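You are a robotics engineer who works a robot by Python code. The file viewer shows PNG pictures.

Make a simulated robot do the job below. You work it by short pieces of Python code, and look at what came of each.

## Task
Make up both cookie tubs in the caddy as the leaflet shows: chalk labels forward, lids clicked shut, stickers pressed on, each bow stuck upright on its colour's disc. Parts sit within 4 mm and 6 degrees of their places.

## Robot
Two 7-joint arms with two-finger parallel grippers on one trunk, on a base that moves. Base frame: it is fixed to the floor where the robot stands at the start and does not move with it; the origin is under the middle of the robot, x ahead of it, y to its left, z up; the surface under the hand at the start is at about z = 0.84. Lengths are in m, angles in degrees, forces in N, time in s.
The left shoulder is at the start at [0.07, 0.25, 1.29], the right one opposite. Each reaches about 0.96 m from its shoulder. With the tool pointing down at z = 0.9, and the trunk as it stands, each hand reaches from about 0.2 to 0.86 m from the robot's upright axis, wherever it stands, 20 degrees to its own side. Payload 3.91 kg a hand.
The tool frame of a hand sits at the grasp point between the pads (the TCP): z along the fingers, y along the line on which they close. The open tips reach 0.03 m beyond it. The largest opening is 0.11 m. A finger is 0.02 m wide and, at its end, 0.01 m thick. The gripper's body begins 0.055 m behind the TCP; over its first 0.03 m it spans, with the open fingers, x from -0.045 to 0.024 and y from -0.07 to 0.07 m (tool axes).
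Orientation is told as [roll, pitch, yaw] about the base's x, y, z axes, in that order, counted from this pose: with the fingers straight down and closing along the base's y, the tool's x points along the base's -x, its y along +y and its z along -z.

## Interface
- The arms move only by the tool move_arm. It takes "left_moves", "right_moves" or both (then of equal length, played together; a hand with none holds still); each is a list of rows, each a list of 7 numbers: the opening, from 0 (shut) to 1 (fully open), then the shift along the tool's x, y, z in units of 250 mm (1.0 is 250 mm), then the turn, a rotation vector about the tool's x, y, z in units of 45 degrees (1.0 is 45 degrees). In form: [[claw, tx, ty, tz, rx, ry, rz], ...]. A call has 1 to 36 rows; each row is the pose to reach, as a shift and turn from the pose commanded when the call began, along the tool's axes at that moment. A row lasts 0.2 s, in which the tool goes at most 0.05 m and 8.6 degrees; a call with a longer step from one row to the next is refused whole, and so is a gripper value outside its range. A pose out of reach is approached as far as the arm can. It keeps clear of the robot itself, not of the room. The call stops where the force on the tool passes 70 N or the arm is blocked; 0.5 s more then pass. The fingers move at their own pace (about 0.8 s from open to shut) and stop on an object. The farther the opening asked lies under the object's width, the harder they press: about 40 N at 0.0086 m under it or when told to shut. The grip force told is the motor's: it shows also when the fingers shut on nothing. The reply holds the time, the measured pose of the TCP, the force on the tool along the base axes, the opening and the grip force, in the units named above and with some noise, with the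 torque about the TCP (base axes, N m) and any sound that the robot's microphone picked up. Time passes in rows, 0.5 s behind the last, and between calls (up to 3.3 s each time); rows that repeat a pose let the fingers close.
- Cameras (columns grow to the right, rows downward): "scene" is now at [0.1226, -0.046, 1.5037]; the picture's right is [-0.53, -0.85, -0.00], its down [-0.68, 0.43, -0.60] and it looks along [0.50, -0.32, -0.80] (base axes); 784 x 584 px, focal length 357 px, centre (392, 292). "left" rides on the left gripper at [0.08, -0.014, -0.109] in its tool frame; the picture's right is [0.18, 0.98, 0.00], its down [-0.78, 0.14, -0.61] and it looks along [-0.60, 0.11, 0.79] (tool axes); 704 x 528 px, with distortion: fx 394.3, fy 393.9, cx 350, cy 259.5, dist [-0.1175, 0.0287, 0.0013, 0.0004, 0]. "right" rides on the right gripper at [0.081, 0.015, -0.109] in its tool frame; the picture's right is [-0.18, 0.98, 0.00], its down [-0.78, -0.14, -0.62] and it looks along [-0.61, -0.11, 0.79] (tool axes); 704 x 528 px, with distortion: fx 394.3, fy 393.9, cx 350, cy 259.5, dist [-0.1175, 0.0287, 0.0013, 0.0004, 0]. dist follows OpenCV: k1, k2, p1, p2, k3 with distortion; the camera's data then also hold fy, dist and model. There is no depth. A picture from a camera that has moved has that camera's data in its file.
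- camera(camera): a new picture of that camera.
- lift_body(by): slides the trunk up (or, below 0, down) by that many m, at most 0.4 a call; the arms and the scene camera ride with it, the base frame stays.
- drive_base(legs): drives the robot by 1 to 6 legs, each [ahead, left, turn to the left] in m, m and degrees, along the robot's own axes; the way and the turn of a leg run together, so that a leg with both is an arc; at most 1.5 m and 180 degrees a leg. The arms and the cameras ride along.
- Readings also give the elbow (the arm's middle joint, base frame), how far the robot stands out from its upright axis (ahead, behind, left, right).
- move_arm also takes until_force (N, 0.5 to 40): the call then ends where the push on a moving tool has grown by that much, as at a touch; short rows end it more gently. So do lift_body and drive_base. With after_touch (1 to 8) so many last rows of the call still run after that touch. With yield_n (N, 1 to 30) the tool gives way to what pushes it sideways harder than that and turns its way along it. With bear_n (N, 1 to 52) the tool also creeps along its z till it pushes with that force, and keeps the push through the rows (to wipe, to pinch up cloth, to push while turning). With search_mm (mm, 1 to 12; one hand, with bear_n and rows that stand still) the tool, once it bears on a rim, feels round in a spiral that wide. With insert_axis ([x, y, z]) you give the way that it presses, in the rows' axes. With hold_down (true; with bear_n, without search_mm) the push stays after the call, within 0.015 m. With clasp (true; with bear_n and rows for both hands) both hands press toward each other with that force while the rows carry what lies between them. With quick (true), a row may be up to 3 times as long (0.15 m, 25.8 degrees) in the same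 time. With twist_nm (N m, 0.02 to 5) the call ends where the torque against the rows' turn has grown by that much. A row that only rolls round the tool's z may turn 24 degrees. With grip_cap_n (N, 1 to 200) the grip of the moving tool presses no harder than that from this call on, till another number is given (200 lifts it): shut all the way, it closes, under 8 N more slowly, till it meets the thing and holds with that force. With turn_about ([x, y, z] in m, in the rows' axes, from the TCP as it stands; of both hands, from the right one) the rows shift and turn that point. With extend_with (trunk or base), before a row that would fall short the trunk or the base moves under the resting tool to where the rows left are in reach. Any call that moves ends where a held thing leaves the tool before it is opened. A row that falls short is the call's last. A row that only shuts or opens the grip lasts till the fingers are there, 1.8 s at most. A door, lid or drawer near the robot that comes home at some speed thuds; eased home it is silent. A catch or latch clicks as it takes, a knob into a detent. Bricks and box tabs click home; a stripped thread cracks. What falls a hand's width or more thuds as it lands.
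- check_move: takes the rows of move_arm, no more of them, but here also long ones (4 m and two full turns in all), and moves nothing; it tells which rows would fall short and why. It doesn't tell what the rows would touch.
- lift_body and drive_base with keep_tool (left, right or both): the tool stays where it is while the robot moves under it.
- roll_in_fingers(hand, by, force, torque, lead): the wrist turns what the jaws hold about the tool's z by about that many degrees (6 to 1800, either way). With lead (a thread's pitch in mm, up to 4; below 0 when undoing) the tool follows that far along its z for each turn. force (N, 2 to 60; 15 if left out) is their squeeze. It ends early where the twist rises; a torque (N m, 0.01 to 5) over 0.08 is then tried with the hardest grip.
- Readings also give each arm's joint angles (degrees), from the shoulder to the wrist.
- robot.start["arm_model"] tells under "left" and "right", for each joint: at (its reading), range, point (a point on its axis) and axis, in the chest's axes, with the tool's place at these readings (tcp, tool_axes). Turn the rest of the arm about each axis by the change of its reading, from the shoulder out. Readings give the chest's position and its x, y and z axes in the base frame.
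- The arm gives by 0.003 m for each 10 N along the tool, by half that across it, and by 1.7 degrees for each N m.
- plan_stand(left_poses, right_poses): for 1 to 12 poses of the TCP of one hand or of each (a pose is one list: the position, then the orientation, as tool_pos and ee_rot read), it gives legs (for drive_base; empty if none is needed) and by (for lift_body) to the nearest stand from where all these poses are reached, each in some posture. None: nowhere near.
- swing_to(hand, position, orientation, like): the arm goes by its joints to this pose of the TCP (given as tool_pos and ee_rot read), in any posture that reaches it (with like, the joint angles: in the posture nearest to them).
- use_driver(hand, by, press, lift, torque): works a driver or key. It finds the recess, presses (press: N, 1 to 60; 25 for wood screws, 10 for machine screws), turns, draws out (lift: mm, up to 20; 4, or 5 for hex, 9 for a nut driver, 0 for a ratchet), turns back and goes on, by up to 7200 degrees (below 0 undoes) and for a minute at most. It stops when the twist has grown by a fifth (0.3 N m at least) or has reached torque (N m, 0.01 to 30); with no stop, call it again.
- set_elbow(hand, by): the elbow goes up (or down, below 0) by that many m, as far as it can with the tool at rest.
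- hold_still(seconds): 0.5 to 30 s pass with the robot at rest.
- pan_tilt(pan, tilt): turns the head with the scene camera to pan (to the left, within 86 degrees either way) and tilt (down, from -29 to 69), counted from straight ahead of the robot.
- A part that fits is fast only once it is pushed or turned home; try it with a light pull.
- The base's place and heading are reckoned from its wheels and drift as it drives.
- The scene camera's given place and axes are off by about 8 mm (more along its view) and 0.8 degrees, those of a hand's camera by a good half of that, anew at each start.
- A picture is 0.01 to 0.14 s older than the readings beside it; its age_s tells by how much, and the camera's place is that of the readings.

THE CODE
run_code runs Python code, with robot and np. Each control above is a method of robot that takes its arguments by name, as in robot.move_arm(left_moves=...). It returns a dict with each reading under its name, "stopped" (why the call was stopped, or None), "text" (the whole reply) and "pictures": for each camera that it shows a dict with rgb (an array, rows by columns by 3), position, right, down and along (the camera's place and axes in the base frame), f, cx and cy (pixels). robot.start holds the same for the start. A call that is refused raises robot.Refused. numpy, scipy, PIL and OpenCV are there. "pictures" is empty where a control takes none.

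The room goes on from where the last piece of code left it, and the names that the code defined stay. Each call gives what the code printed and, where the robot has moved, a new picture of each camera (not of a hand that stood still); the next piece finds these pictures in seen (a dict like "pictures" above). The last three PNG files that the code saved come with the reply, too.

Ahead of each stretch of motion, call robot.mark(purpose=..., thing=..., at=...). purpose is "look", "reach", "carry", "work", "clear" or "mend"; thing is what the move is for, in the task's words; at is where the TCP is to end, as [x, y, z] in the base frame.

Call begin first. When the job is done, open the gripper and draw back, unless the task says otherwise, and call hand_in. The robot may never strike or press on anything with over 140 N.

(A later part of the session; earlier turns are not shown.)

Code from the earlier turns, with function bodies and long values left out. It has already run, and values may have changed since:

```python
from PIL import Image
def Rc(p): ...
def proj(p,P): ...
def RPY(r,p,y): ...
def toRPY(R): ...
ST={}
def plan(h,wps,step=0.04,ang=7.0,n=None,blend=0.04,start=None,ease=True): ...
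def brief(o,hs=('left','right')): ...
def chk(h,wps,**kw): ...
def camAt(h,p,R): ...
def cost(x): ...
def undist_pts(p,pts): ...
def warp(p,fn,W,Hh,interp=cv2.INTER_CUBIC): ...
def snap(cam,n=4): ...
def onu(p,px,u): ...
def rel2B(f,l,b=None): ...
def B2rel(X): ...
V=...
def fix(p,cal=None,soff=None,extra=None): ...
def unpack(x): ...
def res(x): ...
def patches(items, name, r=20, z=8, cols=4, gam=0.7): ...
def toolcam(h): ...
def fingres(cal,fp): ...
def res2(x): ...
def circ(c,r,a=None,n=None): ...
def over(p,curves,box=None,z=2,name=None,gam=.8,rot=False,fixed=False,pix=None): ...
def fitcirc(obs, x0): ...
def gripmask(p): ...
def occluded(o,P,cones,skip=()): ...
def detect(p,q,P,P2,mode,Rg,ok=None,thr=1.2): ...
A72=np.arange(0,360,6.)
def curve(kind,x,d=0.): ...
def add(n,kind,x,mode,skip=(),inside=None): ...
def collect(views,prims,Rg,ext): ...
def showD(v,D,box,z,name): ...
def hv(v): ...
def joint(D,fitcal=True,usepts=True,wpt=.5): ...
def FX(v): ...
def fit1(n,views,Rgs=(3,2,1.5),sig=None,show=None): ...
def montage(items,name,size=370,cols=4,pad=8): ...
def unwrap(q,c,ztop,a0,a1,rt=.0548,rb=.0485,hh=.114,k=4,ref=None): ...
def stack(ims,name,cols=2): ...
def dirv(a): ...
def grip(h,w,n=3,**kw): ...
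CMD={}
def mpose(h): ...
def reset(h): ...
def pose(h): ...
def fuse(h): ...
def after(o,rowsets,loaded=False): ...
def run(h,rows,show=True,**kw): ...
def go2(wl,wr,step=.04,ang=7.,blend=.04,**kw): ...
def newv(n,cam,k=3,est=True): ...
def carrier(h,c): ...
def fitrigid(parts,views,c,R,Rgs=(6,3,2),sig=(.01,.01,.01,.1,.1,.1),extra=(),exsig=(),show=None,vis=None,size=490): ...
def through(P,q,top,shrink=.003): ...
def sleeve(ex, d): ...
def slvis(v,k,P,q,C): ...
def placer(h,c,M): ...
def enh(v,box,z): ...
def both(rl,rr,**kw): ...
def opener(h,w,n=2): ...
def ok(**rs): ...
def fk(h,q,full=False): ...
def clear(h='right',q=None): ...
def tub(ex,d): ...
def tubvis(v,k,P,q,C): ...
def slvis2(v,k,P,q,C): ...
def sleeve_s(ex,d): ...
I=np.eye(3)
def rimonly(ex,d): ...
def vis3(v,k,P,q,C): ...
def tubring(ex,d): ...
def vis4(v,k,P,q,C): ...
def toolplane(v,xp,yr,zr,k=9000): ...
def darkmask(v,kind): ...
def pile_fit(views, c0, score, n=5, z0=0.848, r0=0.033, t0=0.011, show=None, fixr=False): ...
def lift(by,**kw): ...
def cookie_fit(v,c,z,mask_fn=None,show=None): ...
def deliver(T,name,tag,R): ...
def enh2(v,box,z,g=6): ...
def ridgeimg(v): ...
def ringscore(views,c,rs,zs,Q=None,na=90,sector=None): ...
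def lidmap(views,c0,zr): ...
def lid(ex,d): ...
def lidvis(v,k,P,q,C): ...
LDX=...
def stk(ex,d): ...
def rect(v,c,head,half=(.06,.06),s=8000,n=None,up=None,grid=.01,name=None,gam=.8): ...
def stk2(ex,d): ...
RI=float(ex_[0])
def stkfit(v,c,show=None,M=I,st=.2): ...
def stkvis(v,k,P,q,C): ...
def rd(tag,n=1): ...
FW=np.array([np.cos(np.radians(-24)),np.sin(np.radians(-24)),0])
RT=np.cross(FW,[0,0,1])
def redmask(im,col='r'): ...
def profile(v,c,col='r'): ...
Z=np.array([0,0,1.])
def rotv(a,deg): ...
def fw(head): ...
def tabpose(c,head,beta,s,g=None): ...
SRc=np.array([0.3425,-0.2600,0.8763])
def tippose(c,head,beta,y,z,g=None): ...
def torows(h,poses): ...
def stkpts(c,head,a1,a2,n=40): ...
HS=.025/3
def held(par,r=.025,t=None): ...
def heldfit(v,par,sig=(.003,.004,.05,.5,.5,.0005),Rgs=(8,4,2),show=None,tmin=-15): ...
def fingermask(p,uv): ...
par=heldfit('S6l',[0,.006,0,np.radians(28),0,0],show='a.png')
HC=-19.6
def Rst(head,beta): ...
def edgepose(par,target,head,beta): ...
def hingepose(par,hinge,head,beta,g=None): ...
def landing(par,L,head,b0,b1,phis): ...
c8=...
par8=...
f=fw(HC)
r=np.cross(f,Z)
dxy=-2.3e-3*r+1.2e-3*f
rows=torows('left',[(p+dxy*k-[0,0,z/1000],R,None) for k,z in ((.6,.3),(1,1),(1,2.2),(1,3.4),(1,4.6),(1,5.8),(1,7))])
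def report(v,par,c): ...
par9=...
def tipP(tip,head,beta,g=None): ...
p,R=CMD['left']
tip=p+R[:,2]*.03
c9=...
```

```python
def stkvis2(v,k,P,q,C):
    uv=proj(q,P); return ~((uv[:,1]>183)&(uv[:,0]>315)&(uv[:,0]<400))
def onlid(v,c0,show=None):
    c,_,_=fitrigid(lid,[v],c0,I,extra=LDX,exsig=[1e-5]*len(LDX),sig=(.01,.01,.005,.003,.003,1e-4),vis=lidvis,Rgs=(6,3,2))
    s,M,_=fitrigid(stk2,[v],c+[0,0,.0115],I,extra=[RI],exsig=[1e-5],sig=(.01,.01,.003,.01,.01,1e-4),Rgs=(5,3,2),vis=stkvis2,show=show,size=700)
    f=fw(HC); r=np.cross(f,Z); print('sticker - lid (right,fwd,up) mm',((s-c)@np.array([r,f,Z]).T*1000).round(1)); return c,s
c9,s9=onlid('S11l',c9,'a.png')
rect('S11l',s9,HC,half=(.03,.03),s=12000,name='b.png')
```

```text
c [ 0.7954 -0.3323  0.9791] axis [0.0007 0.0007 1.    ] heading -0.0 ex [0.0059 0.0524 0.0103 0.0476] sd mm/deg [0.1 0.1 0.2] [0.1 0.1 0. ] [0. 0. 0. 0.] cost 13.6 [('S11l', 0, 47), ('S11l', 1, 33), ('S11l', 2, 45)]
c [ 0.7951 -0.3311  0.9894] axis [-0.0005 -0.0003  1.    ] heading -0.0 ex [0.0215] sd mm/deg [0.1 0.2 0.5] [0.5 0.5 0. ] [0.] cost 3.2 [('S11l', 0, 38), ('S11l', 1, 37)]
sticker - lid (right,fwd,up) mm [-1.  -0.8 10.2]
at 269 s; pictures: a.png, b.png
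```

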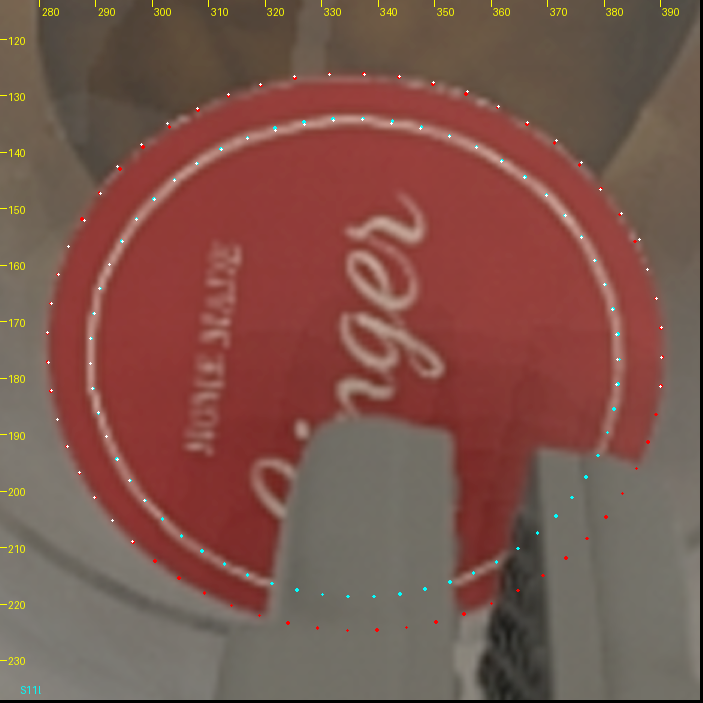

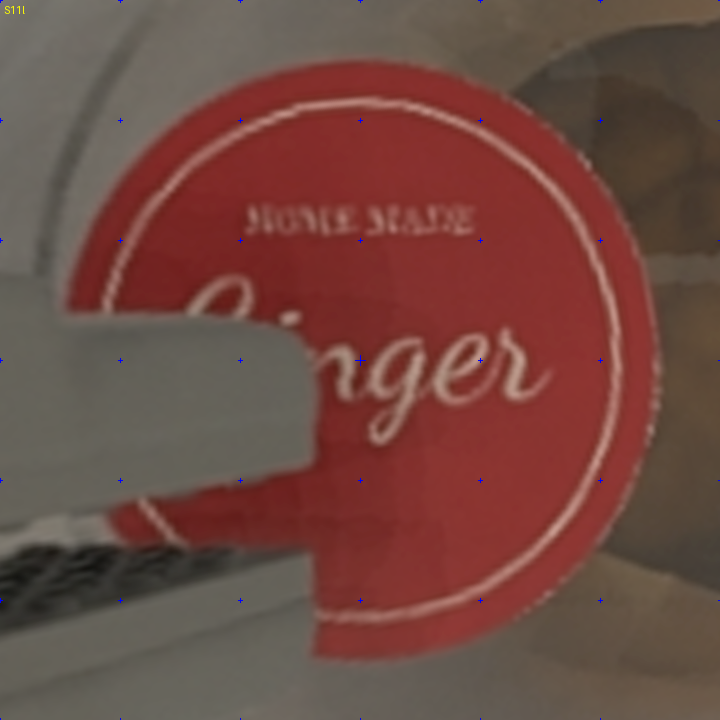

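```python
Rv=Rst(HC,0); top=s9.copy(); ztip=0.9905
robot.mark(purpose='work',thing='press the red sticker on the left lid',at=[float(s9[0]),float(s9[1]),1.02])
o=run('left',torows('left',[tipP([*(CMD['left'][0][:2]+(s9[:2]-CMD['left'][0][:2])*k),z],HC,0,.009) for k,z in ((.6,1.006),(1,0.999),(1,0.993),(1,0.989),(1,0.9865),(1,0.985),(1,0.985),(1,0.985),(1,0.985))]))
cm=(np.array([*s9[:2],1.015]),Rv)
CMD['left']=cm
```

```text
(pose reset; off by [-0.0005 -0.001   0.0054] 0.4 )
t 270.6 stopped: None
left [0.7946, -0.3321, 1.0204] [-0.1, -0.1, 70.0] F [-1.2, 0.8, 10.4] T [0.02, 0.07, -0.01] open 0.0092 grip 0.0 q [77.1, 14.2, -92.6, 67.8, -99.7, 79.9, -35.8] elb [0.6731, 0.0149, 1.2787]
  > left joints allow a turn about the tool's z of: [130.0, -210.0]
  > stops so far: 1
  est [ 0.7946 -0.3321  1.0204] [-0.1 -0.1 70. ]
at 271 s; pictures: scene, left
```

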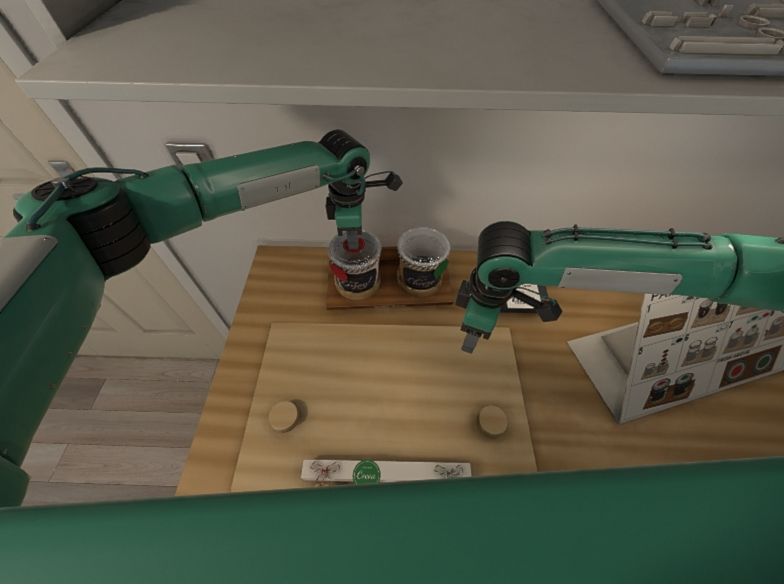

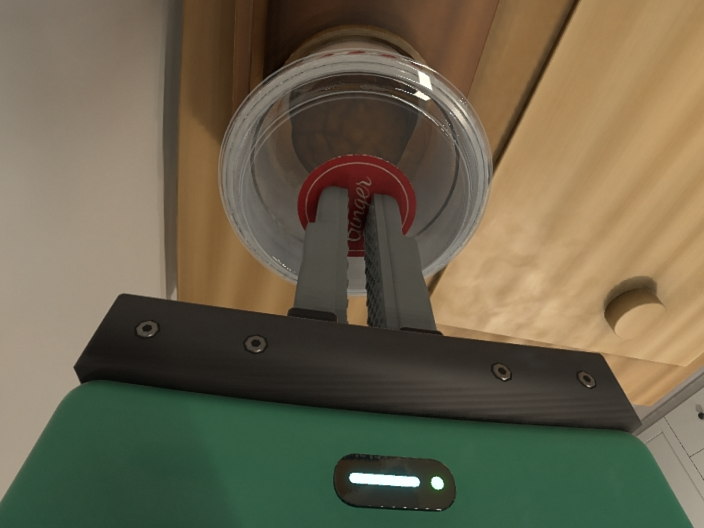

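```python
p=cm[0]; f=fw(HC); r=np.cross(f,Z)
o=run('left',torows('left',[(p+[0,0,-z/1000],Rv,None) for z in (2,4,4,4)])); CMD['left']=(p+[0,0,-.004],Rv)
o=run('left',torows('left',[(p+[0,0,z/1000]+r*x/1000,Rv,None) for z,x in ((1,0),(4,0),(4,1.5),(4,3),(4,3))])); CMD['left']=(p+[0,0,.004]+r*.003,Rv)
o=run('left',torows('left',[(p+[0,0,z/1000]+r*.003,Rv,None) for z in (9,18,30,36)]))
newv('S12l','left',k=3)
c9,s9=onlid('S12l',c9,'a.png')
```

```text
(pose reset; off by [-0.0004 -0.0009  0.0093] 0.4 )
t 271.5 stopped: None
left [0.7947, -0.332, 1.0203] [-0.1, 0.0, 70.0] F [-0.6, 1.5, 21.0] T [0.01, 0.13, 0.02] open 0.0092 grip 0.1 q [77.0, 14.2, -92.5, 67.4, -99.7, 79.8, -36.1] elb [0.6755, 0.0145, 1.2787]
  > left joints allow a turn about the tool's z of: [130.0, -210.0]
  > stops so far: 1
  est [ 0.7947 -0.332   1.0203] [-0.1  0.  70. ]
t 272.7 stopped: None
left [0.7944, -0.3339, 1.0202] [-0.1, -0.2, 70.0] F [0.8, 1.1, 4.9] T [0.06, -0.01, 0.03] open 0.0092 grip 0.1 q [77.2, 14.1, -92.6, 67.9, -99.8, 80.1, -35.4] elb [0.6718, 0.0129, 1.2786]
  > left joints allow a turn about the tool's z of: [130.0, -210.0]
  > stops so far: 1
  est [ 0.794 -0.334  1.019] [ 0.   0.  70.4]
t 273.9 stopped: None
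left [0.7935, -0.3336, 1.0503] [-0.1, -0.2, 70.0] F [0.4, -0.2, 0.6] T [0.01, -0.01, -0.02] open 0.0092 grip 0.1 q [79.4, 14.8, -91.6, 70.0, -98.5, 82.3, -34.6] elb [0.6755, 0.0195, 1.2969]
  > left joints allow a turn about the tool's z of: [130.0, -210.0]
  > stops so far: 1
  est [ 0.7938 -0.3338  1.0507] [-0.1 -0.1 70.2]
c [ 0.7946 -0.3325  0.9788] axis [0.001  0.0008 1.    ] heading -0.0 ex [0.0059 0.0524 0.0103 0.0476] sd mm/deg [0.1 0.1 0.2] [0.2 0.1 0. ] [0. 0. 0. 0.] cost 14.0 [('S12l', 0, 45), ('S12l', 1, 33), ('S12l', 2, 44)]
c [ 0.7941 -0.3313  0.9889] axis [-0.0002 -0.0012  1.    ] heading -0.0 ex [0.0215] sd mm/deg [0.1 0.2 0.5] [0.5 0.5 0. ] [0.] cost 2.8 [('S12l', 0, 37), ('S12l', 1, 34)]
sticker - lid (right,fwd,up) mm [-1.  -0.8 10.1]
at 274 s; pictures: scene, left, a.png
```

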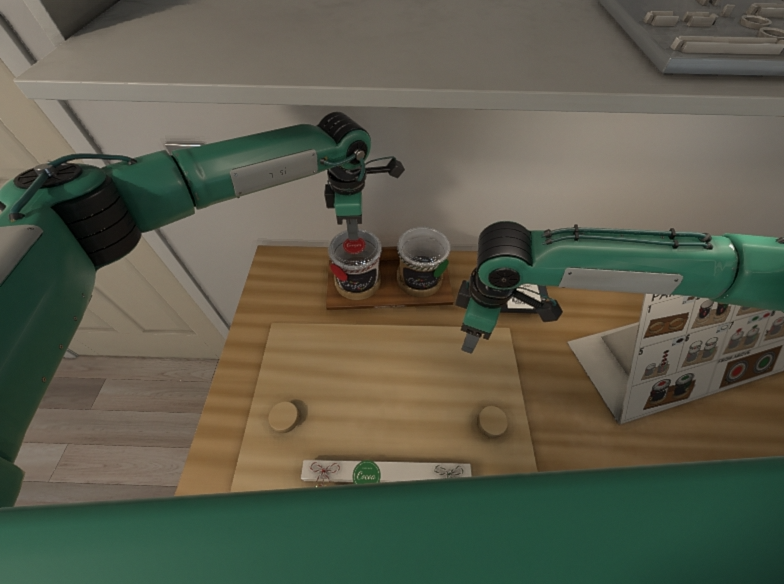

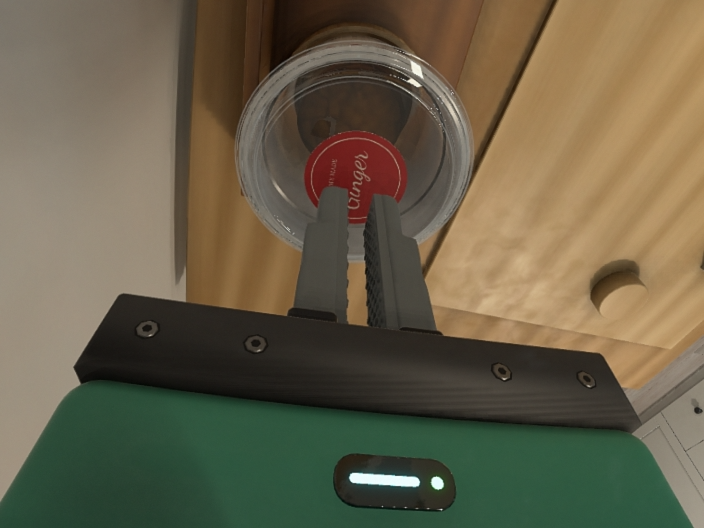

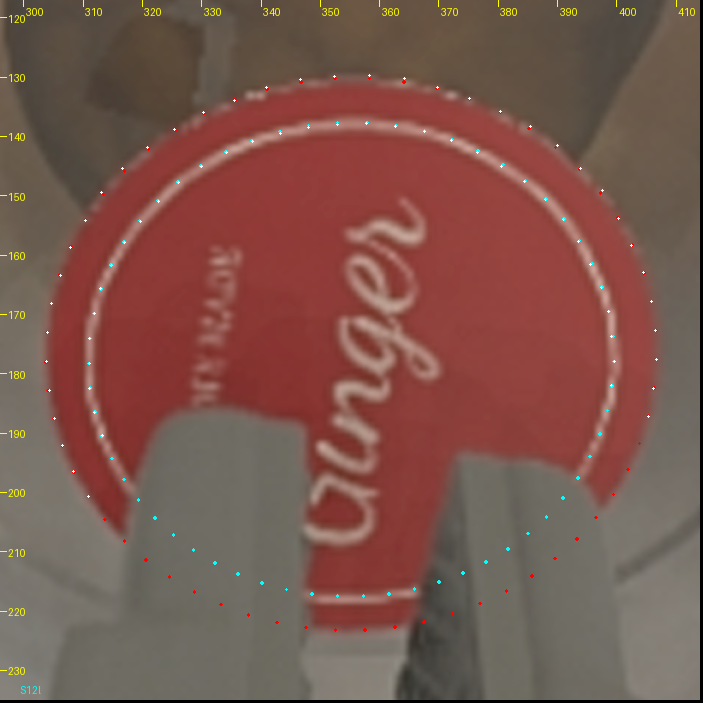

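```python
SGc=np.array([0.3705,-0.1960,0.8763]); LR=np.array([0.7425,-0.478,0.990])
for beta in (10,13,16,20):
    w0=tippose(SGc,-24,beta,-12,25,.036); w1=tippose(SGc,-24,beta,-11,-4,.036); w2=tippose(SGc,-24,beta,-10,7,0)
    ph,Rh=edgepose(par,LR+fw(HC)*.025+[0,0,0.02],HC,30)
    rows=plan('right',[([0.43,-0.27,0.98],Rst(-26,5),.04),w0,w1,w2,(w2[0]+[0,0,.03]+FW*.01,None,0),(w2[0]+[0,0,.08]+FW*.1,None,0),(ph-fw(HC)*.15,Rh,0),(ph,Rh,0),tipP(LR,HC,4),tipP(LR,HC,-4)],step=.05,ang=8,blend=.01)
    print(beta,end=' '); ok(right=rows)
```

```text
10 {'right': 24} every row is in reach
13 {'right': 24} every row is in reach
16 {'right': 24} every row is in reach
20 {'right': 24} every row is in reach
at 274 s; pictures: scene
```

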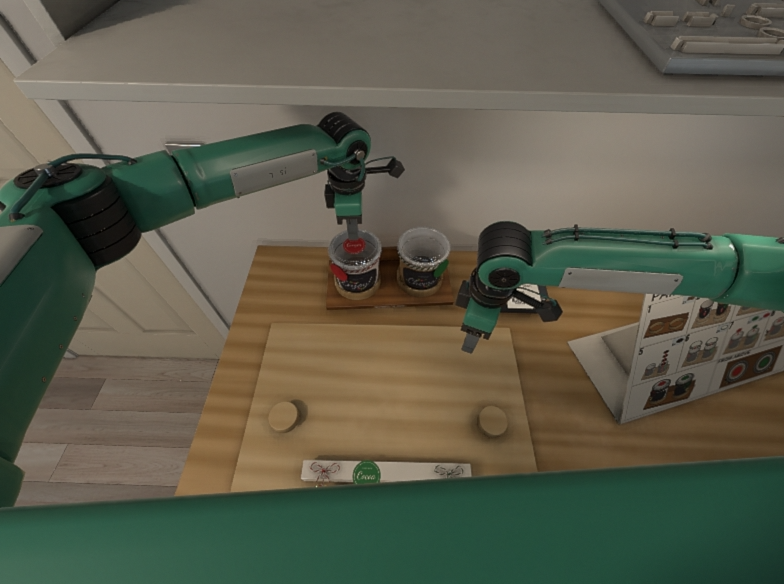

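```python
for beta in (25,30):
    w0=tippose(SGc,-24,beta,-12,25,.036); w1=tippose(SGc,-24,beta,-11,-4,.036); w2=tippose(SGc,-24,beta,-10,7,0)
    rows=plan('right',[([0.43,-0.27,0.98],Rst(-26,5),.04),w0,w1,w2,(w2[0]+[0,0,.03]+FW*.01,None,0),(w2[0]+[0,0,.08]+FW*.1,None,0)],step=.05,ang=8,blend=.01)
    print(beta,end=' '); ok(right=rows)
BG=np.array([0.312,-0.338,0.876]); BRd=np.array([0.408,-0.128,0.876])
def inview(v,P):
    q=FX(v); d=(P-q['position'])@q['along']
    if d<0.03: return None
    cc=(P-q['position'])@Rc(q)
    if np.hypot(cc[0],cc[1])>1.3*cc[2]: return None
    uv=proj(q,P[None])[0]; h_,w_=V[v]['rgb'].shape[:2]
    if not(15<uv[0]<w_-15 and 8<uv[1]<(h_-15 if V[v]['cam']=='scene' else 290)): return None
    return round(float(np.linalg.norm(P-q['position'])),3),uv.round().tolist()
for nm,P in(('green',BG),('red',BRd)):
    print(nm)
    for v in V:
        try:
            r_=inview(v,P)
            if r_ and r_[0]<0.36: print('  ',v,r_)
        except Exception as e: pass
```

```text
25 {'right': 12} every row is in reach
30 {'right': 13} every row is in reach
green
   G0r (0.235, [545.0, 251.0])
   G2r (0.225, [519.0, 135.0])
   G3r (0.218, [563.0, 278.0])
   G4r (0.219, [563.0, 279.0])
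   G5r (0.233, [537.0, 209.0])
   H0r (0.222, [559.0, 271.0])
   H2r (0.232, [539.0, 209.0])
red
at 274 s; pictures: scene
```

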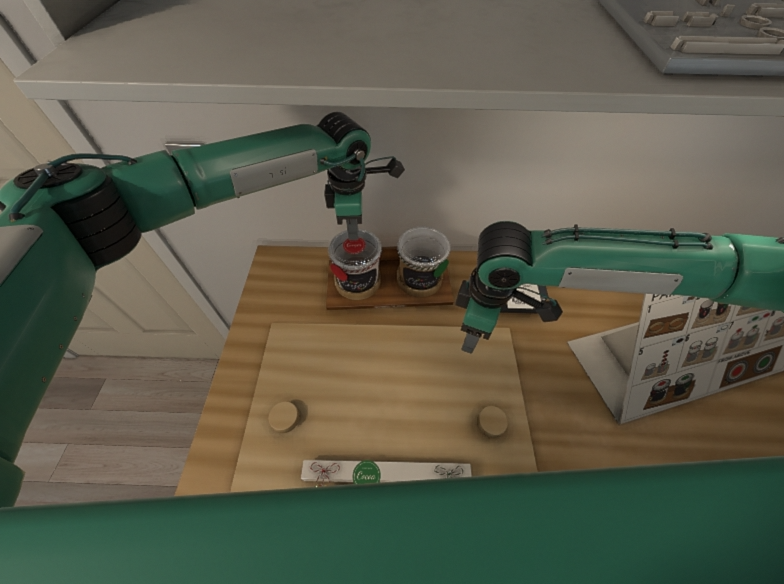

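```python
vs=['Q0l','R0','G2r','G5r','H2r','S5l']
im=Image.new('RGB',(3*540,2*600))
for i,v in enumerate(vs):
    im.paste(rect(v,np.array([0.305,-0.325,0.880]),-24,half=(.045,.05),s=6000),(540*(i%3),600*(i//3)))
im.save('a.png')
a=over(V['G2r'],[],box=(450,60,640,220),z=4); b=over(V['G5r'],[],box=(470,130,660,290),z=4)
im=Image.new('RGB',(1520,640)); im.paste(a,(0,0)); im.paste(b,(760,0)); im.save('b.png')
over(V['R0'],[],box=(320,0,580,110),z=5.5,name='c.png')
```

```text
at 274 s; pictures: a.png, b.png, c.png
```

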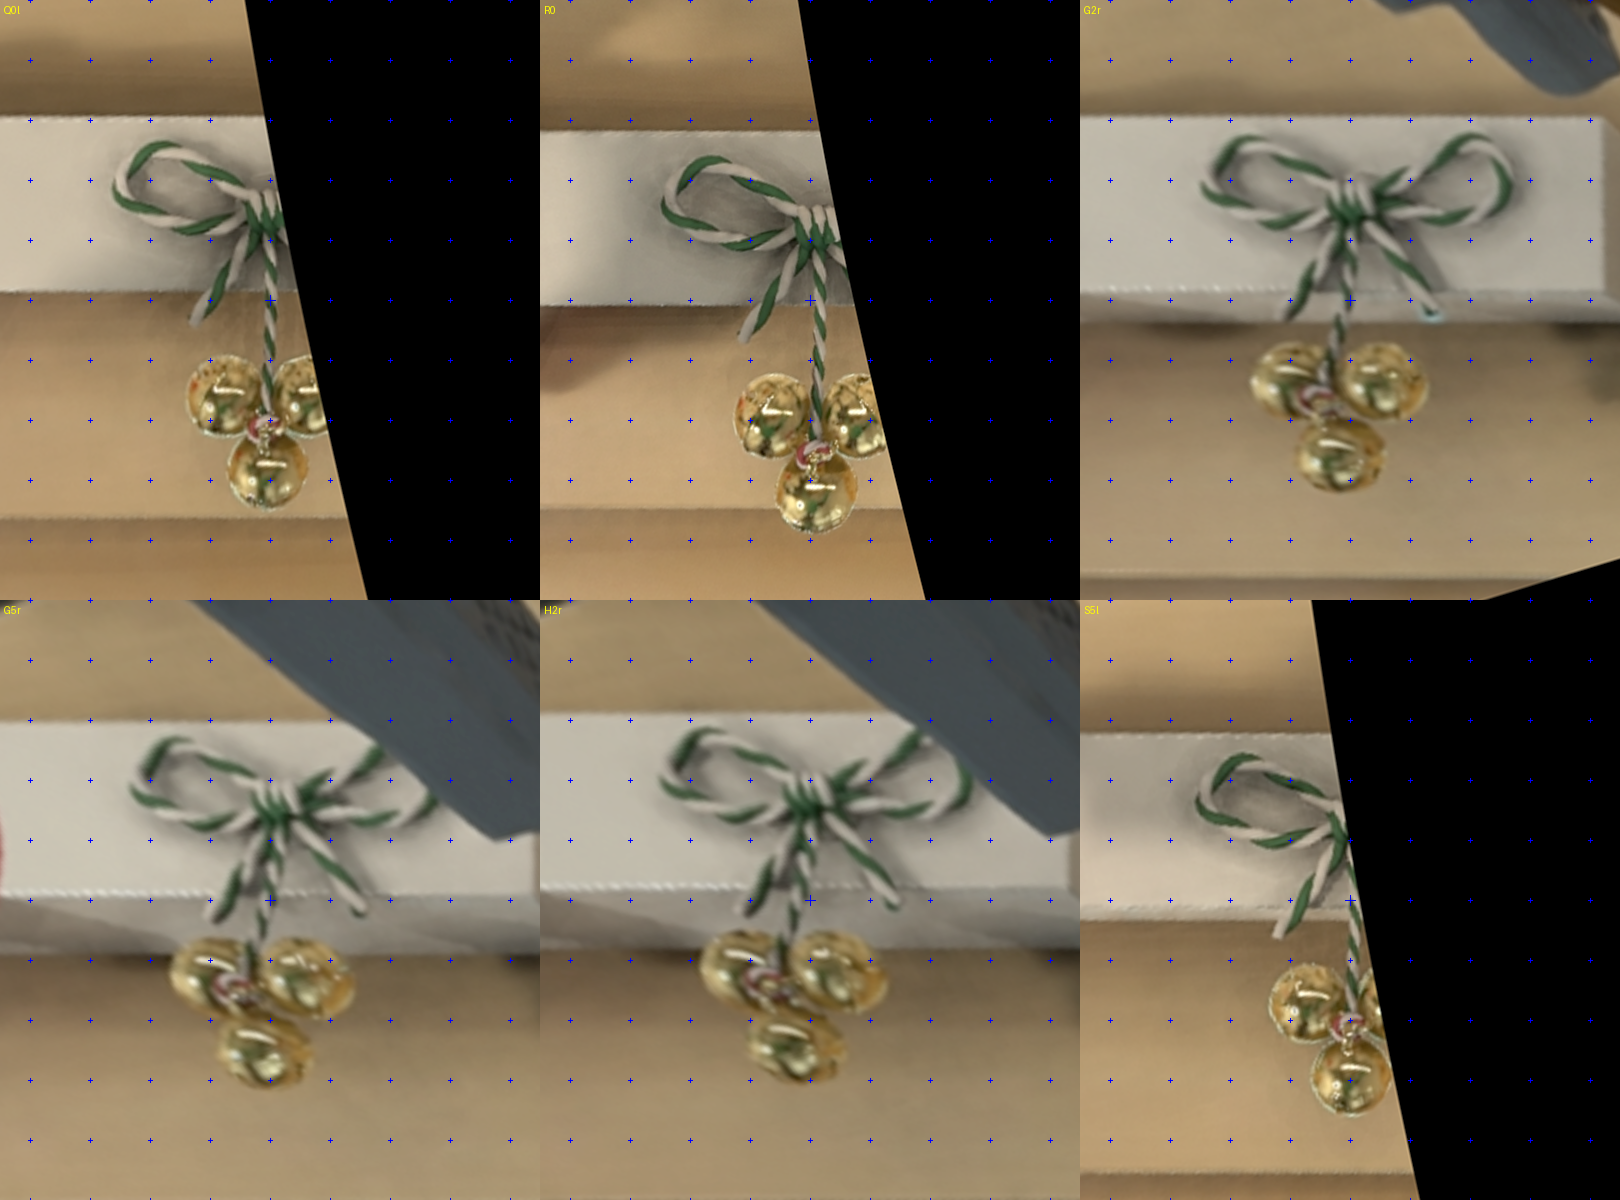

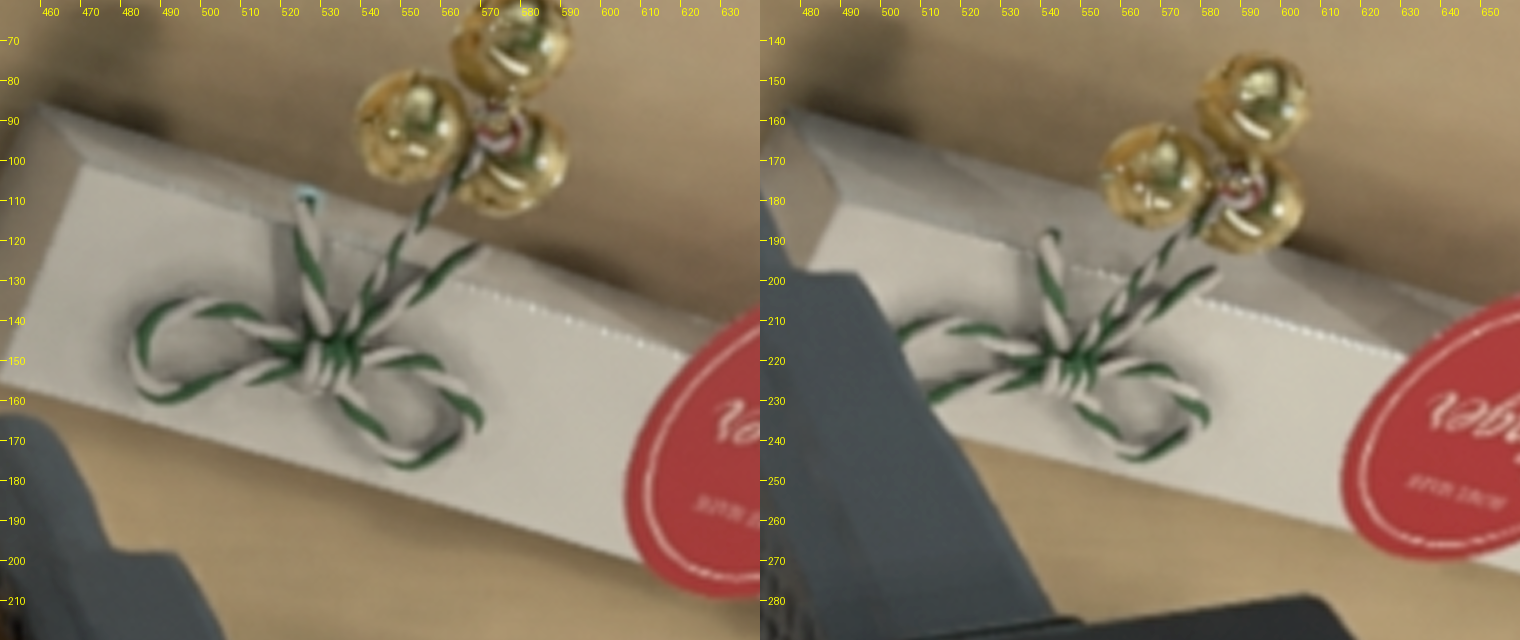

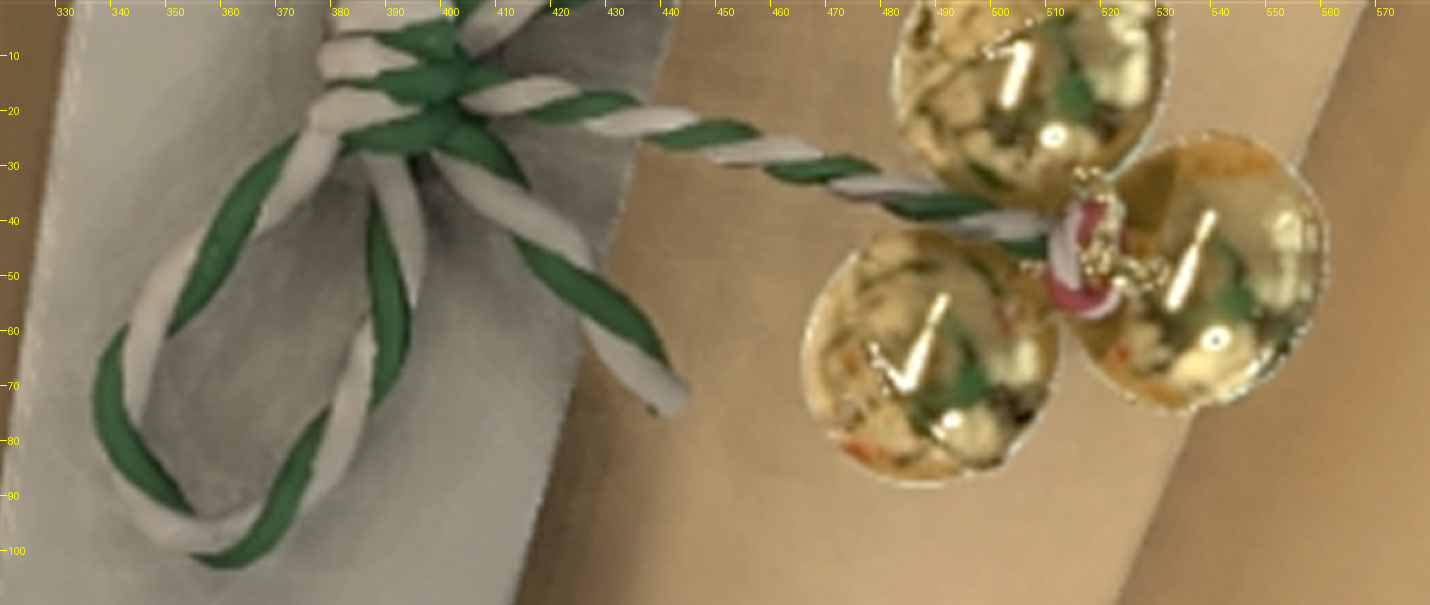

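```python
def bowM_flat(head):   # bow axes: x right, y up (loops), z out of its face
    f=fw(head); return np.array([np.cross(f,Z),f,Z]).T
def bowM_up(nhead):    # face normal has heading nhead
    n=fw(nhead); return np.array([np.cross(Z,n),Z,n]).T
def bowgrasp(K,M,beta,depth=.008,back=0.,g=None,bell=(0,-.030,.007)):
    """K: point under the knot on the bow's back plane"""
    b=np.radians(beta); z=M@[0,-np.sin(b),-np.cos(b)]; x=M@[0,-np.cos(b),np.sin(b)]; R=np.array([x,np.cross(z,x),z]).T
    return (np.array(K)+M@np.array(bell)+z*(depth-.03-back),R,g)
KR=SGc+FW*.008-RT*.075; KG=SRc+FW*.008+RT*.076
DL=np.array([0.7945,-0.332,0.9455])+fw(118.5)*.0588; DR=np.array([0.742,-0.478,0.9455])+fw(-157)*.0588
print(KR,KG,toRPY(bowgrasp(KR,bowM_flat(-24),35)[1]),toRPY(bowgrasp(DL,bowM_up(118.5),35)[1]))
for beta in (25,35,45):
  for h,K,D,nh in (('left',KR,DL,118.5),('right',KG,DR,-157)):
    a=bowgrasp(K,bowM_flat(-24),beta,back=.05); b=bowgrasp(K,bowM_flat(-24),beta); c=bowgrasp(D+fw(nh)*.05,bowM_up(nh),beta); d=bowgrasp(D,bowM_up(nh),beta)
    pre=([0.58,-0.10,1.05],RPY(0,0,20),None) if h=='left' else ([0.5,-0.40,1.02],RPY(0,0,0),None)
    rows=plan(h,[pre,a,b,(b[0]+[0,0,.05],b[1],None),c,d],step=.07,ang=14,blend=.005,ease=False)
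    print(beta,h,end=' '); ok(**{h:rows})
```

```text
[ 0.4083 -0.1307  0.8763] [ 0.3189 -0.3327  0.8763] [  0.  35. -24.] [ -0.  -55.  -61.5]
25 left {'left': 18} every row is in reach
25 right {'right': 16} every row is in reach
35 left {'left': 18} every row is in reach
35 right {'right': 16} every row is in reach
45 left {'left': 18} every row is in reach
45 right {'right': 17} every row is in reach
at 274 s; pictures: scene
```

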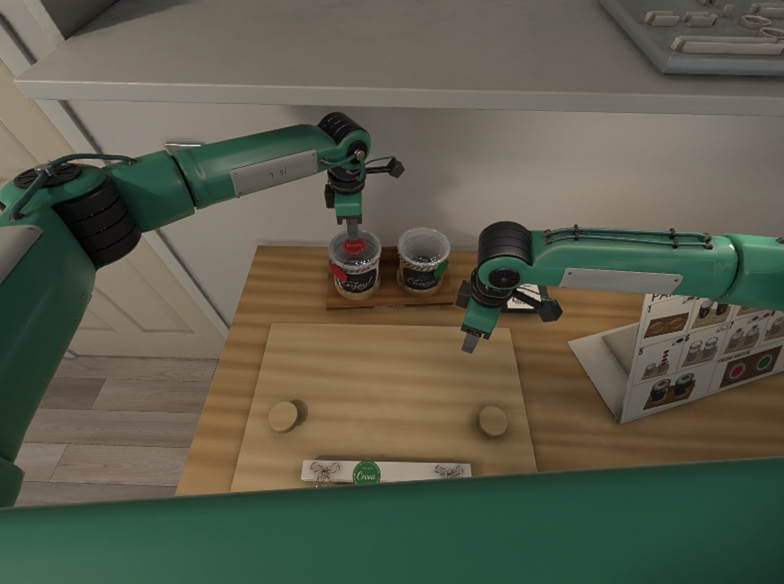

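```python
def frontpose(c,head,beta,y,z,w):
    """front fingertip (pad side) at y,z mm from the sticker's centre"""
    b=np.radians(beta); return tippose(c,head,beta,y+w*500*np.cos(b),z+w*500*np.sin(b),w)
wh=frontpose(SGc,-24,25,-33.5,14,.038)
rr=plan('right',[([0.42,-0.28,0.99],Rst(-28,12),.045),(wh[0]+[0,0,.018],wh[1],.038),wh],step=.035,blend=.03)
pl_=CMD['left'][0]
rl=plan('left',[(pl_+[-.03,.02,.012],RPY(0,0,64),.015),([0.62,-0.11,1.05],RPY(0,8,22),.045)],step=.035,n=len(rr))
if ok(left=rl,right=rr):
    robot.mark(purpose='reach',thing='green sticker',at=[float(x) for x in wh[0]])
    o=both(rl,rr); print(clear('right'))
    newv('T0r','right'); newv('T0l','left',k=2)
    def fingervis(v,k,P,q,C): return np.ones(len(P),bool)
    sg,_,_=fitrigid(stk2,['T0r'],SGc,I,extra=[RI],exsig=[1e-5],sig=(.01,.01,.005,.002,.002,1e-4),Rgs=(9,4,2),show='a.png',size=700)
```

```text
{'left': 12, 'right': 12} right hand would fall short: row 10, 11, 12 (row 10: the arm would meet the robot's body; short by 0.03 m and 3.0 degrees; another posture of the arm reaches the last pose; with extend_with the robot looks for a place from which the rows are in reach)
at 274 s; pictures: scene
```

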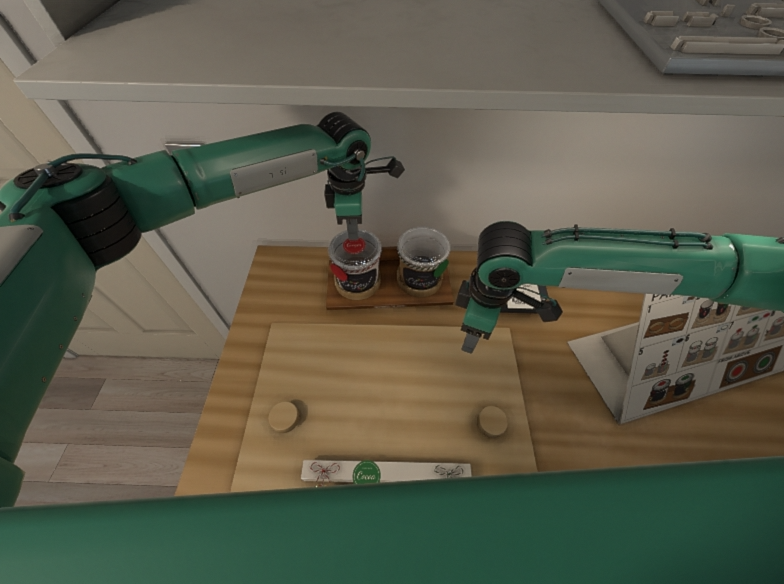

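```python
ok(right=rr)
for beta in (25,20,16):
    wh=frontpose(SGc,-24,beta,-31,14,.038)
    rr=plan('right',[([0.42,-0.28,0.99],Rst(-28,10),.045),(wh[0]+[0,0,.012],wh[1],.038),wh],step=.035,blend=.03)
    print(beta,'alone',end=' '); ok(right=rr)
    for wl in ([0.62,-0.11,1.05],[0.66,-0.05,1.07]):
        rl=plan('left',[(pl_+[-.03,.02,.012],RPY(0,0,64),.015),(wl,RPY(0,8,22),.045)],step=.035,n=len(rr))
        print(beta,wl,end=' '); ok(left=rl,right=rr)
print(ST['chest position'],ST['chest axes'])
```

```text
{'right': 12} right hand would fall short: row 10, 11, 12 (row 10: the arm would meet the robot's body; short by 0.03 m and 3.0 degrees; another posture of the arm reaches the last pose; with extend_with the robot looks for a place from which the rows are in reach)
25 alone {'right': 12} every row is in reach
25 [0.62, -0.11, 1.05] {'left': 12, 'right': 12} every row is in reach
25 [0.66, -0.05, 1.07] {'left': 12, 'right': 12} every row is in reach
20 alone {'right': 12} every row is in reach
20 [0.62, -0.11, 1.05] {'left': 12, 'right': 12} every row is in reach
20 [0.66, -0.05, 1.07] {'left': 12, 'right': 12} every row is in reach
16 alone {'right': 12} every row is in reach
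16 [0.62, -0.11, 1.05] {'left': 12, 'right': 12} every row is in reach
16 [0.66, -0.05, 1.07] {'left': 12, 'right': 12} every row is in reach
[0.1413, -0.148, 1.3662] [[0.943, -0.3327, -0.0043], [0.3327, 0.943, 0.0007], [0.0038, -0.0021, 1.0]]
at 274 s; pictures: scene
```

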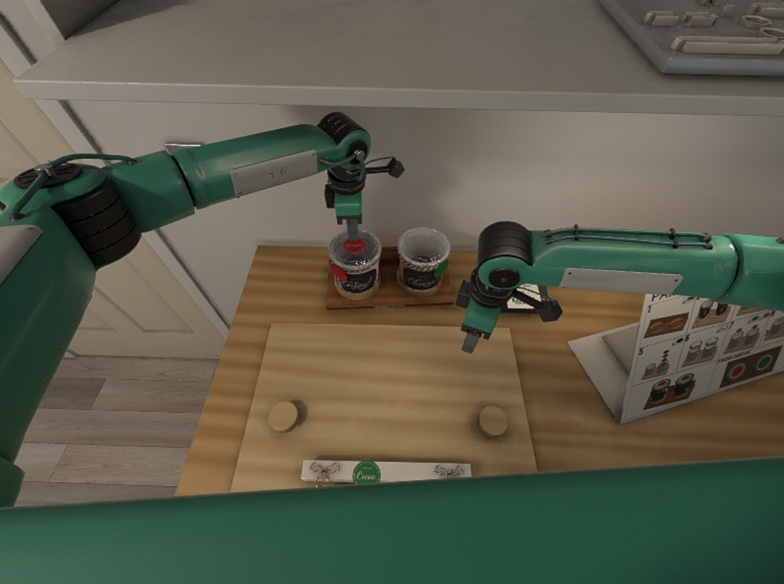

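```python
wh=frontpose(SGc,-24,20,-30.3,10,.046)
rr=plan('right',[([0.42,-0.28,0.985],Rst(-28,10),.05),(wh[0]+[0,0,.014],wh[1],.046),wh],step=.035,blend=.03)
rl=plan('left',[(pl_+[-.03,.02,.012],RPY(0,0,64),.015),([0.62,-0.11,1.05],RPY(0,8,22),.045)],step=.035,n=len(rr))
if ok(left=rl,right=rr):
    robot.mark(purpose='reach',thing='green sticker',at=[float(x) for x in wh[0]])
    o=both(rl,rr); print(clear('right'))
    newv('T0r','right'); newv('T0l','left',k=2)
    sg,_,_=fitrigid(stk2,['T0r'],SGc,I,extra=[RI],exsig=[1e-5],sig=(.01,.01,.005,.002,.002,1e-4),Rgs=(9,4,2),show='a.png',size=700)
```

```text
{'left': 12, 'right': 12} every row is in reach
t 277.9 stopped: None
left [0.618, -0.1109, 1.0491] [-0.2, 8.4, 22.4] F [0.0, 0.1, 0.0] T [-0.02, -0.02, 0.04] open 0.0451 grip 0.2 q [75.2, 51.5, -94.1, 121.4, -98.5, 78.2, -68.1] elb [0.6253, 0.2665, 1.297]
right [0.354, -0.1871, 0.9219] [-19.8, 0.3, 66.2] F [0.3, 0.1, 0.1] T [0.01, 0.01, 0.01] open 0.047 grip 0.0 q [51.1, 3.8, -117.4, 123.7, 27.6, -104.8, 41.7] elb [0.4046, -0.5135, 1.1097]
  > left joints allow a turn about the tool's z of: [100.0, -240.0]
  > right joints allow a turn about the tool's z of: [220.0, -250.0]
  > stops so far: 1
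  est left [ 0.6193 -0.1103  1.0497] [-0.1  8.1 22.1]
  est right [ 0.3534 -0.188   0.9222] [-20.    0.1  66. ]
(np.float64(0.206), np.float64(0.271))
c [ 0.3696 -0.1963  0.8775] axis [-0.0001 -0.0002  1.    ] heading -0.0 ex [0.0215] sd mm/deg [0.2 0.1 0.3] [0.1 0.1 0. ] [0.] cost 2.3 [('T0r', 0, 60), ('T0r', 1, 60)]
at 278 s; pictures: scene, right, left, a.png
```

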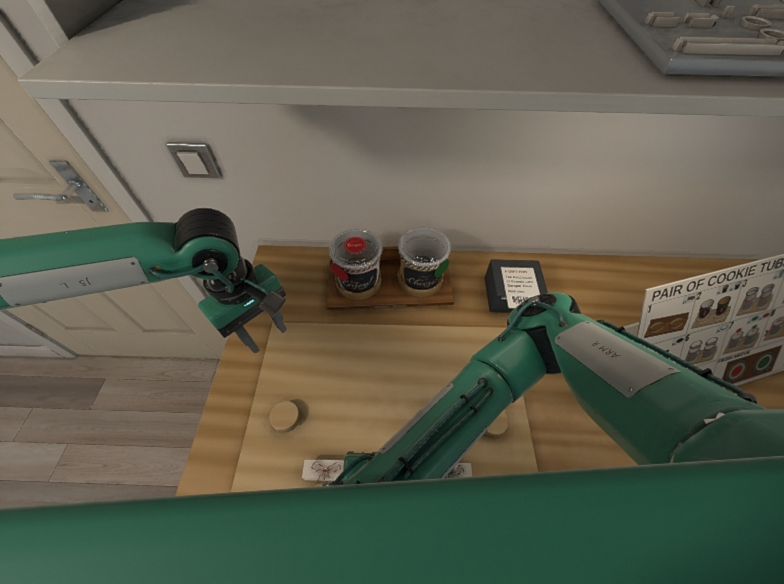

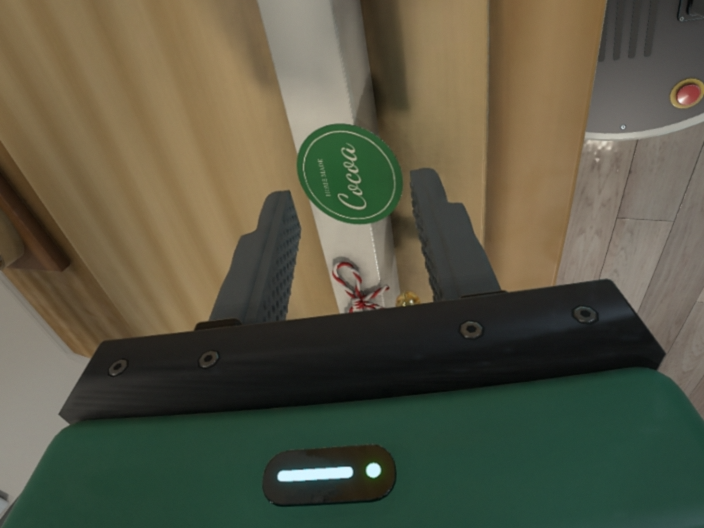

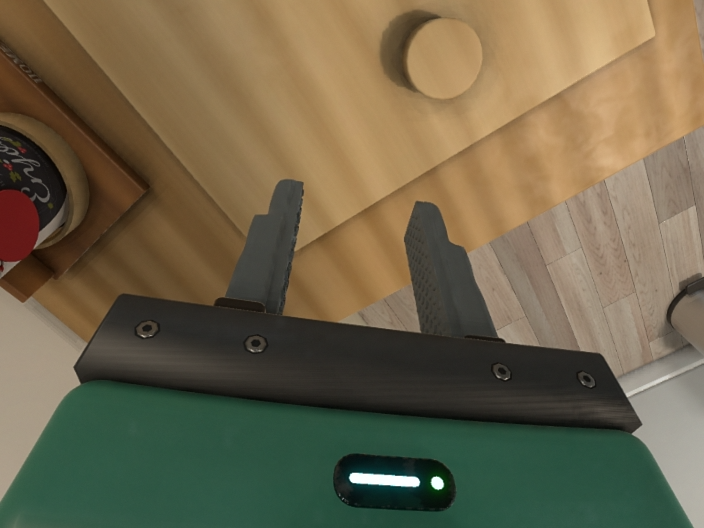

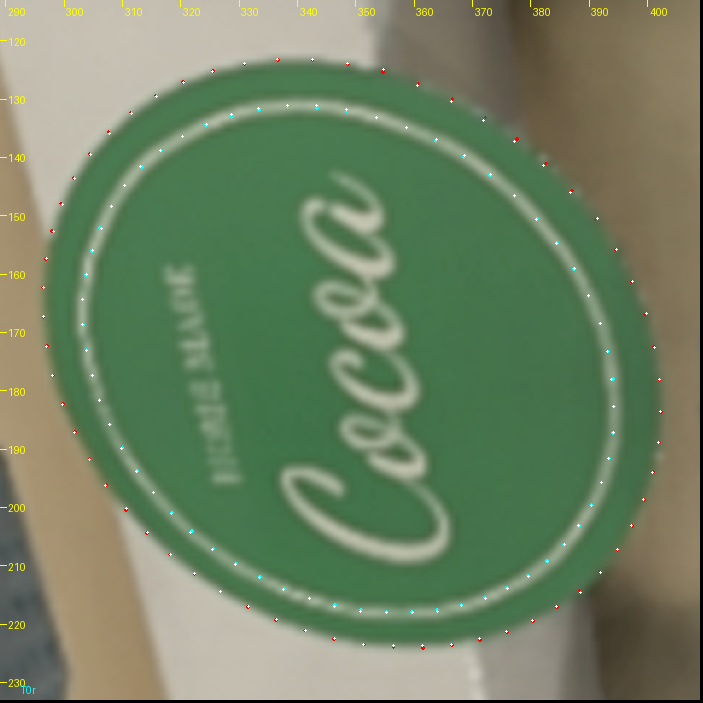

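```python
SGc=np.array([sg[0],sg[1],0.8771])
ps=[frontpose(SGc,-24,20,y,z,.046) for y,z in ((-29.5,6),(-27,-1),(-24.5,-8),(-22.8,-12),(-22.6,-12),(-22.3,-8),(-22.3,-3),(-22,1.5),(-21.7,3.5))]
rows=torows('right',ps)
if ok(right=rows):
    robot.mark(purpose='reach',thing="lift the green sticker's free edge",at=[float(x) for x in ps[-1][0]])
    o=run('right',rows,until_force=7,grip_cap_n=20)
    newv('T1r','right',k=2)
    over(V['T1r'],[stkpts(SGc,-24,25,0)],box=(250,110,450,290),z=5,name='a.png')
```

```text
{'right': 9} every row is in reach
t 280.9 stopped: None
right [0.3613, -0.1927, 0.9158] [-19.8, 0.3, 66.2] F [-0.4, 0.2, 0.3] T [-0.01, 0.0, 0.02] open 0.047 grip 0.0 q [51.9, 4.5, -117.7, 122.9, 27.7, -103.0, 41.2] elb [0.4044, -0.5188, 1.1115]
  > right joints allow a turn about the tool's z of: [220.0, -250.0]
  > stops so far: 1
  est [ 0.3604 -0.1922  0.9164] [-20.    0.1  66. ]
at 281 s; pictures: scene, right, a.png
```

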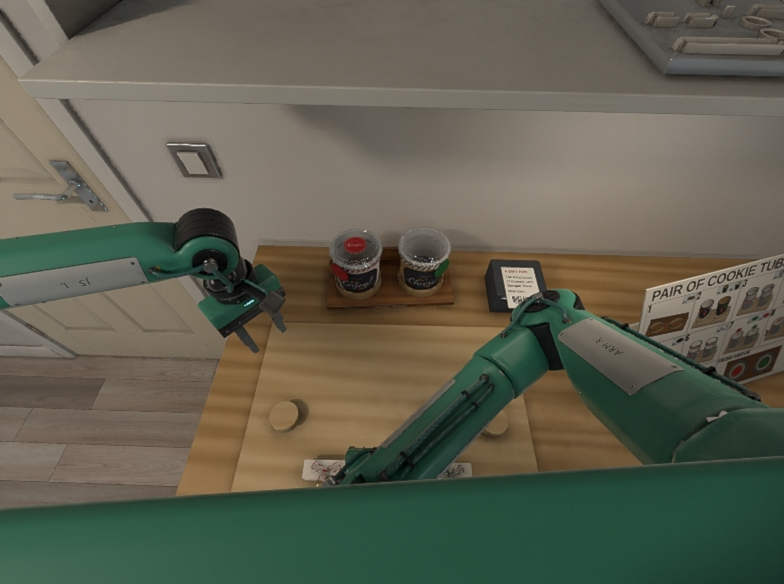

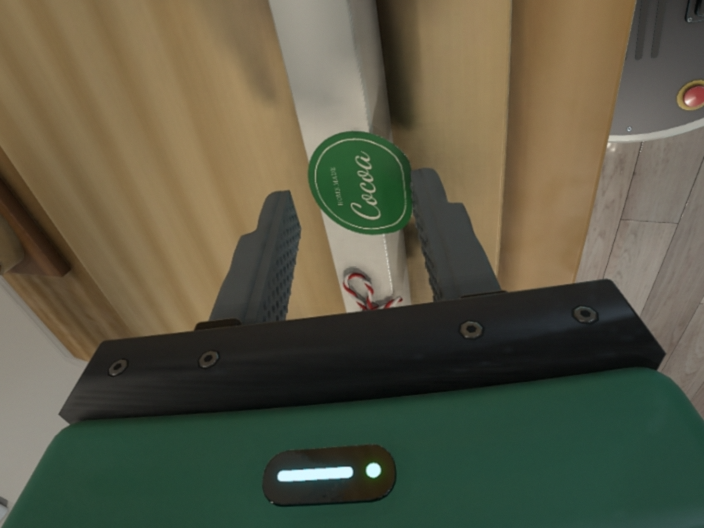

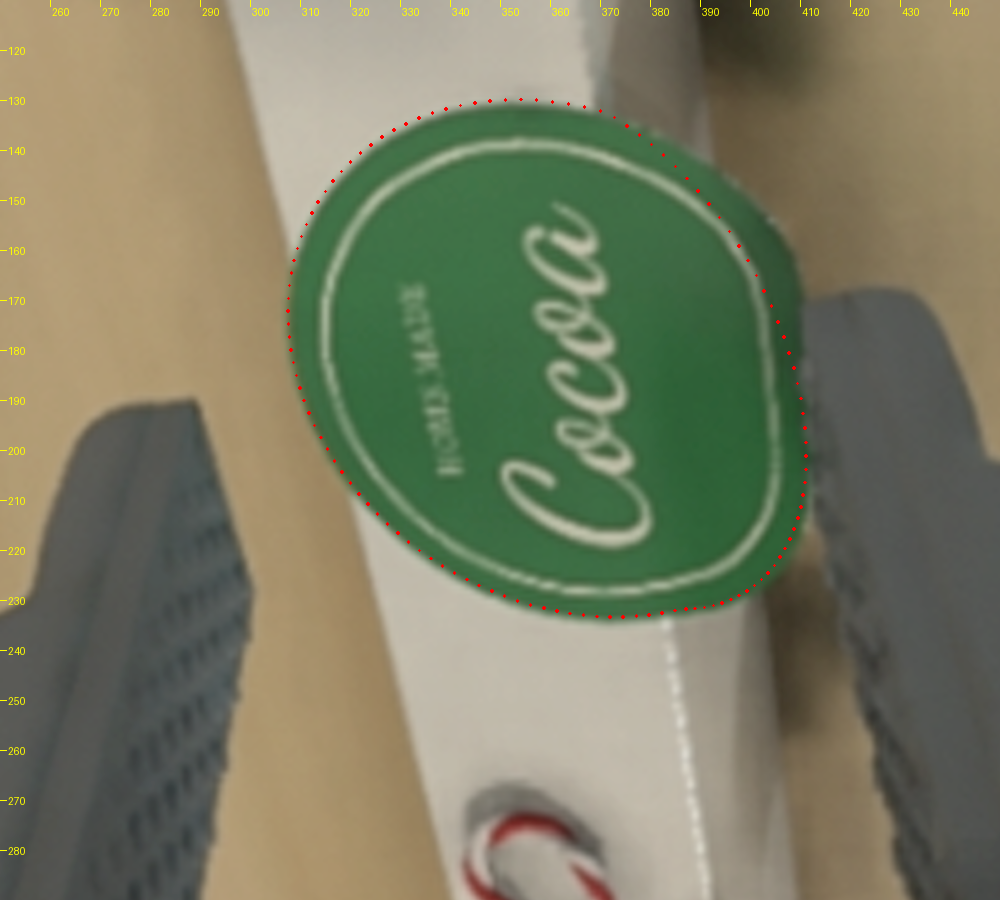

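```python
c0=np.array([-0.1,11.4]); c1=np.array([-10.4,6.4])
ps=[tippose(SGc,-24,20,*(c0+(c1-c0)*k),w/1000) for w,k in ((38,0),(30,.12),(22,.35),(14,.65),(8,.92),(0,1),(0,1))]
robot.mark(purpose='reach',thing="pinch the green sticker's free edge",at=[float(x) for x in ps[-1][0]])
o=run('right',torows('right',ps),grip_cap_n=200)
newv('T2r','right',k=2)
over(V['T2r'],[stkpts(SGc,-24,70,0)],box=(250,110,450,290),z=5,name='a.png')
```

```text
t 282.8 stopped: None
right [0.3517, -0.1886, 0.9116] [-20.1, 0.0, 66.0] F [3.3, -1.6, 2.5] T [-0.03, -0.11, -0.02] open 0.0003 grip 40.3 q [50.8, 3.8, -118.7, 122.7, 26.2, -103.8, 42.3] elb [0.4052, -0.514, 1.1073]
  > right joints allow a turn about the tool's z of: [220.0, -250.0]
  > stops so far: 1
  est [ 0.3507 -0.1879  0.9117] [-20.   0.  66.]
at 283 s; pictures: scene, right, a.png
```

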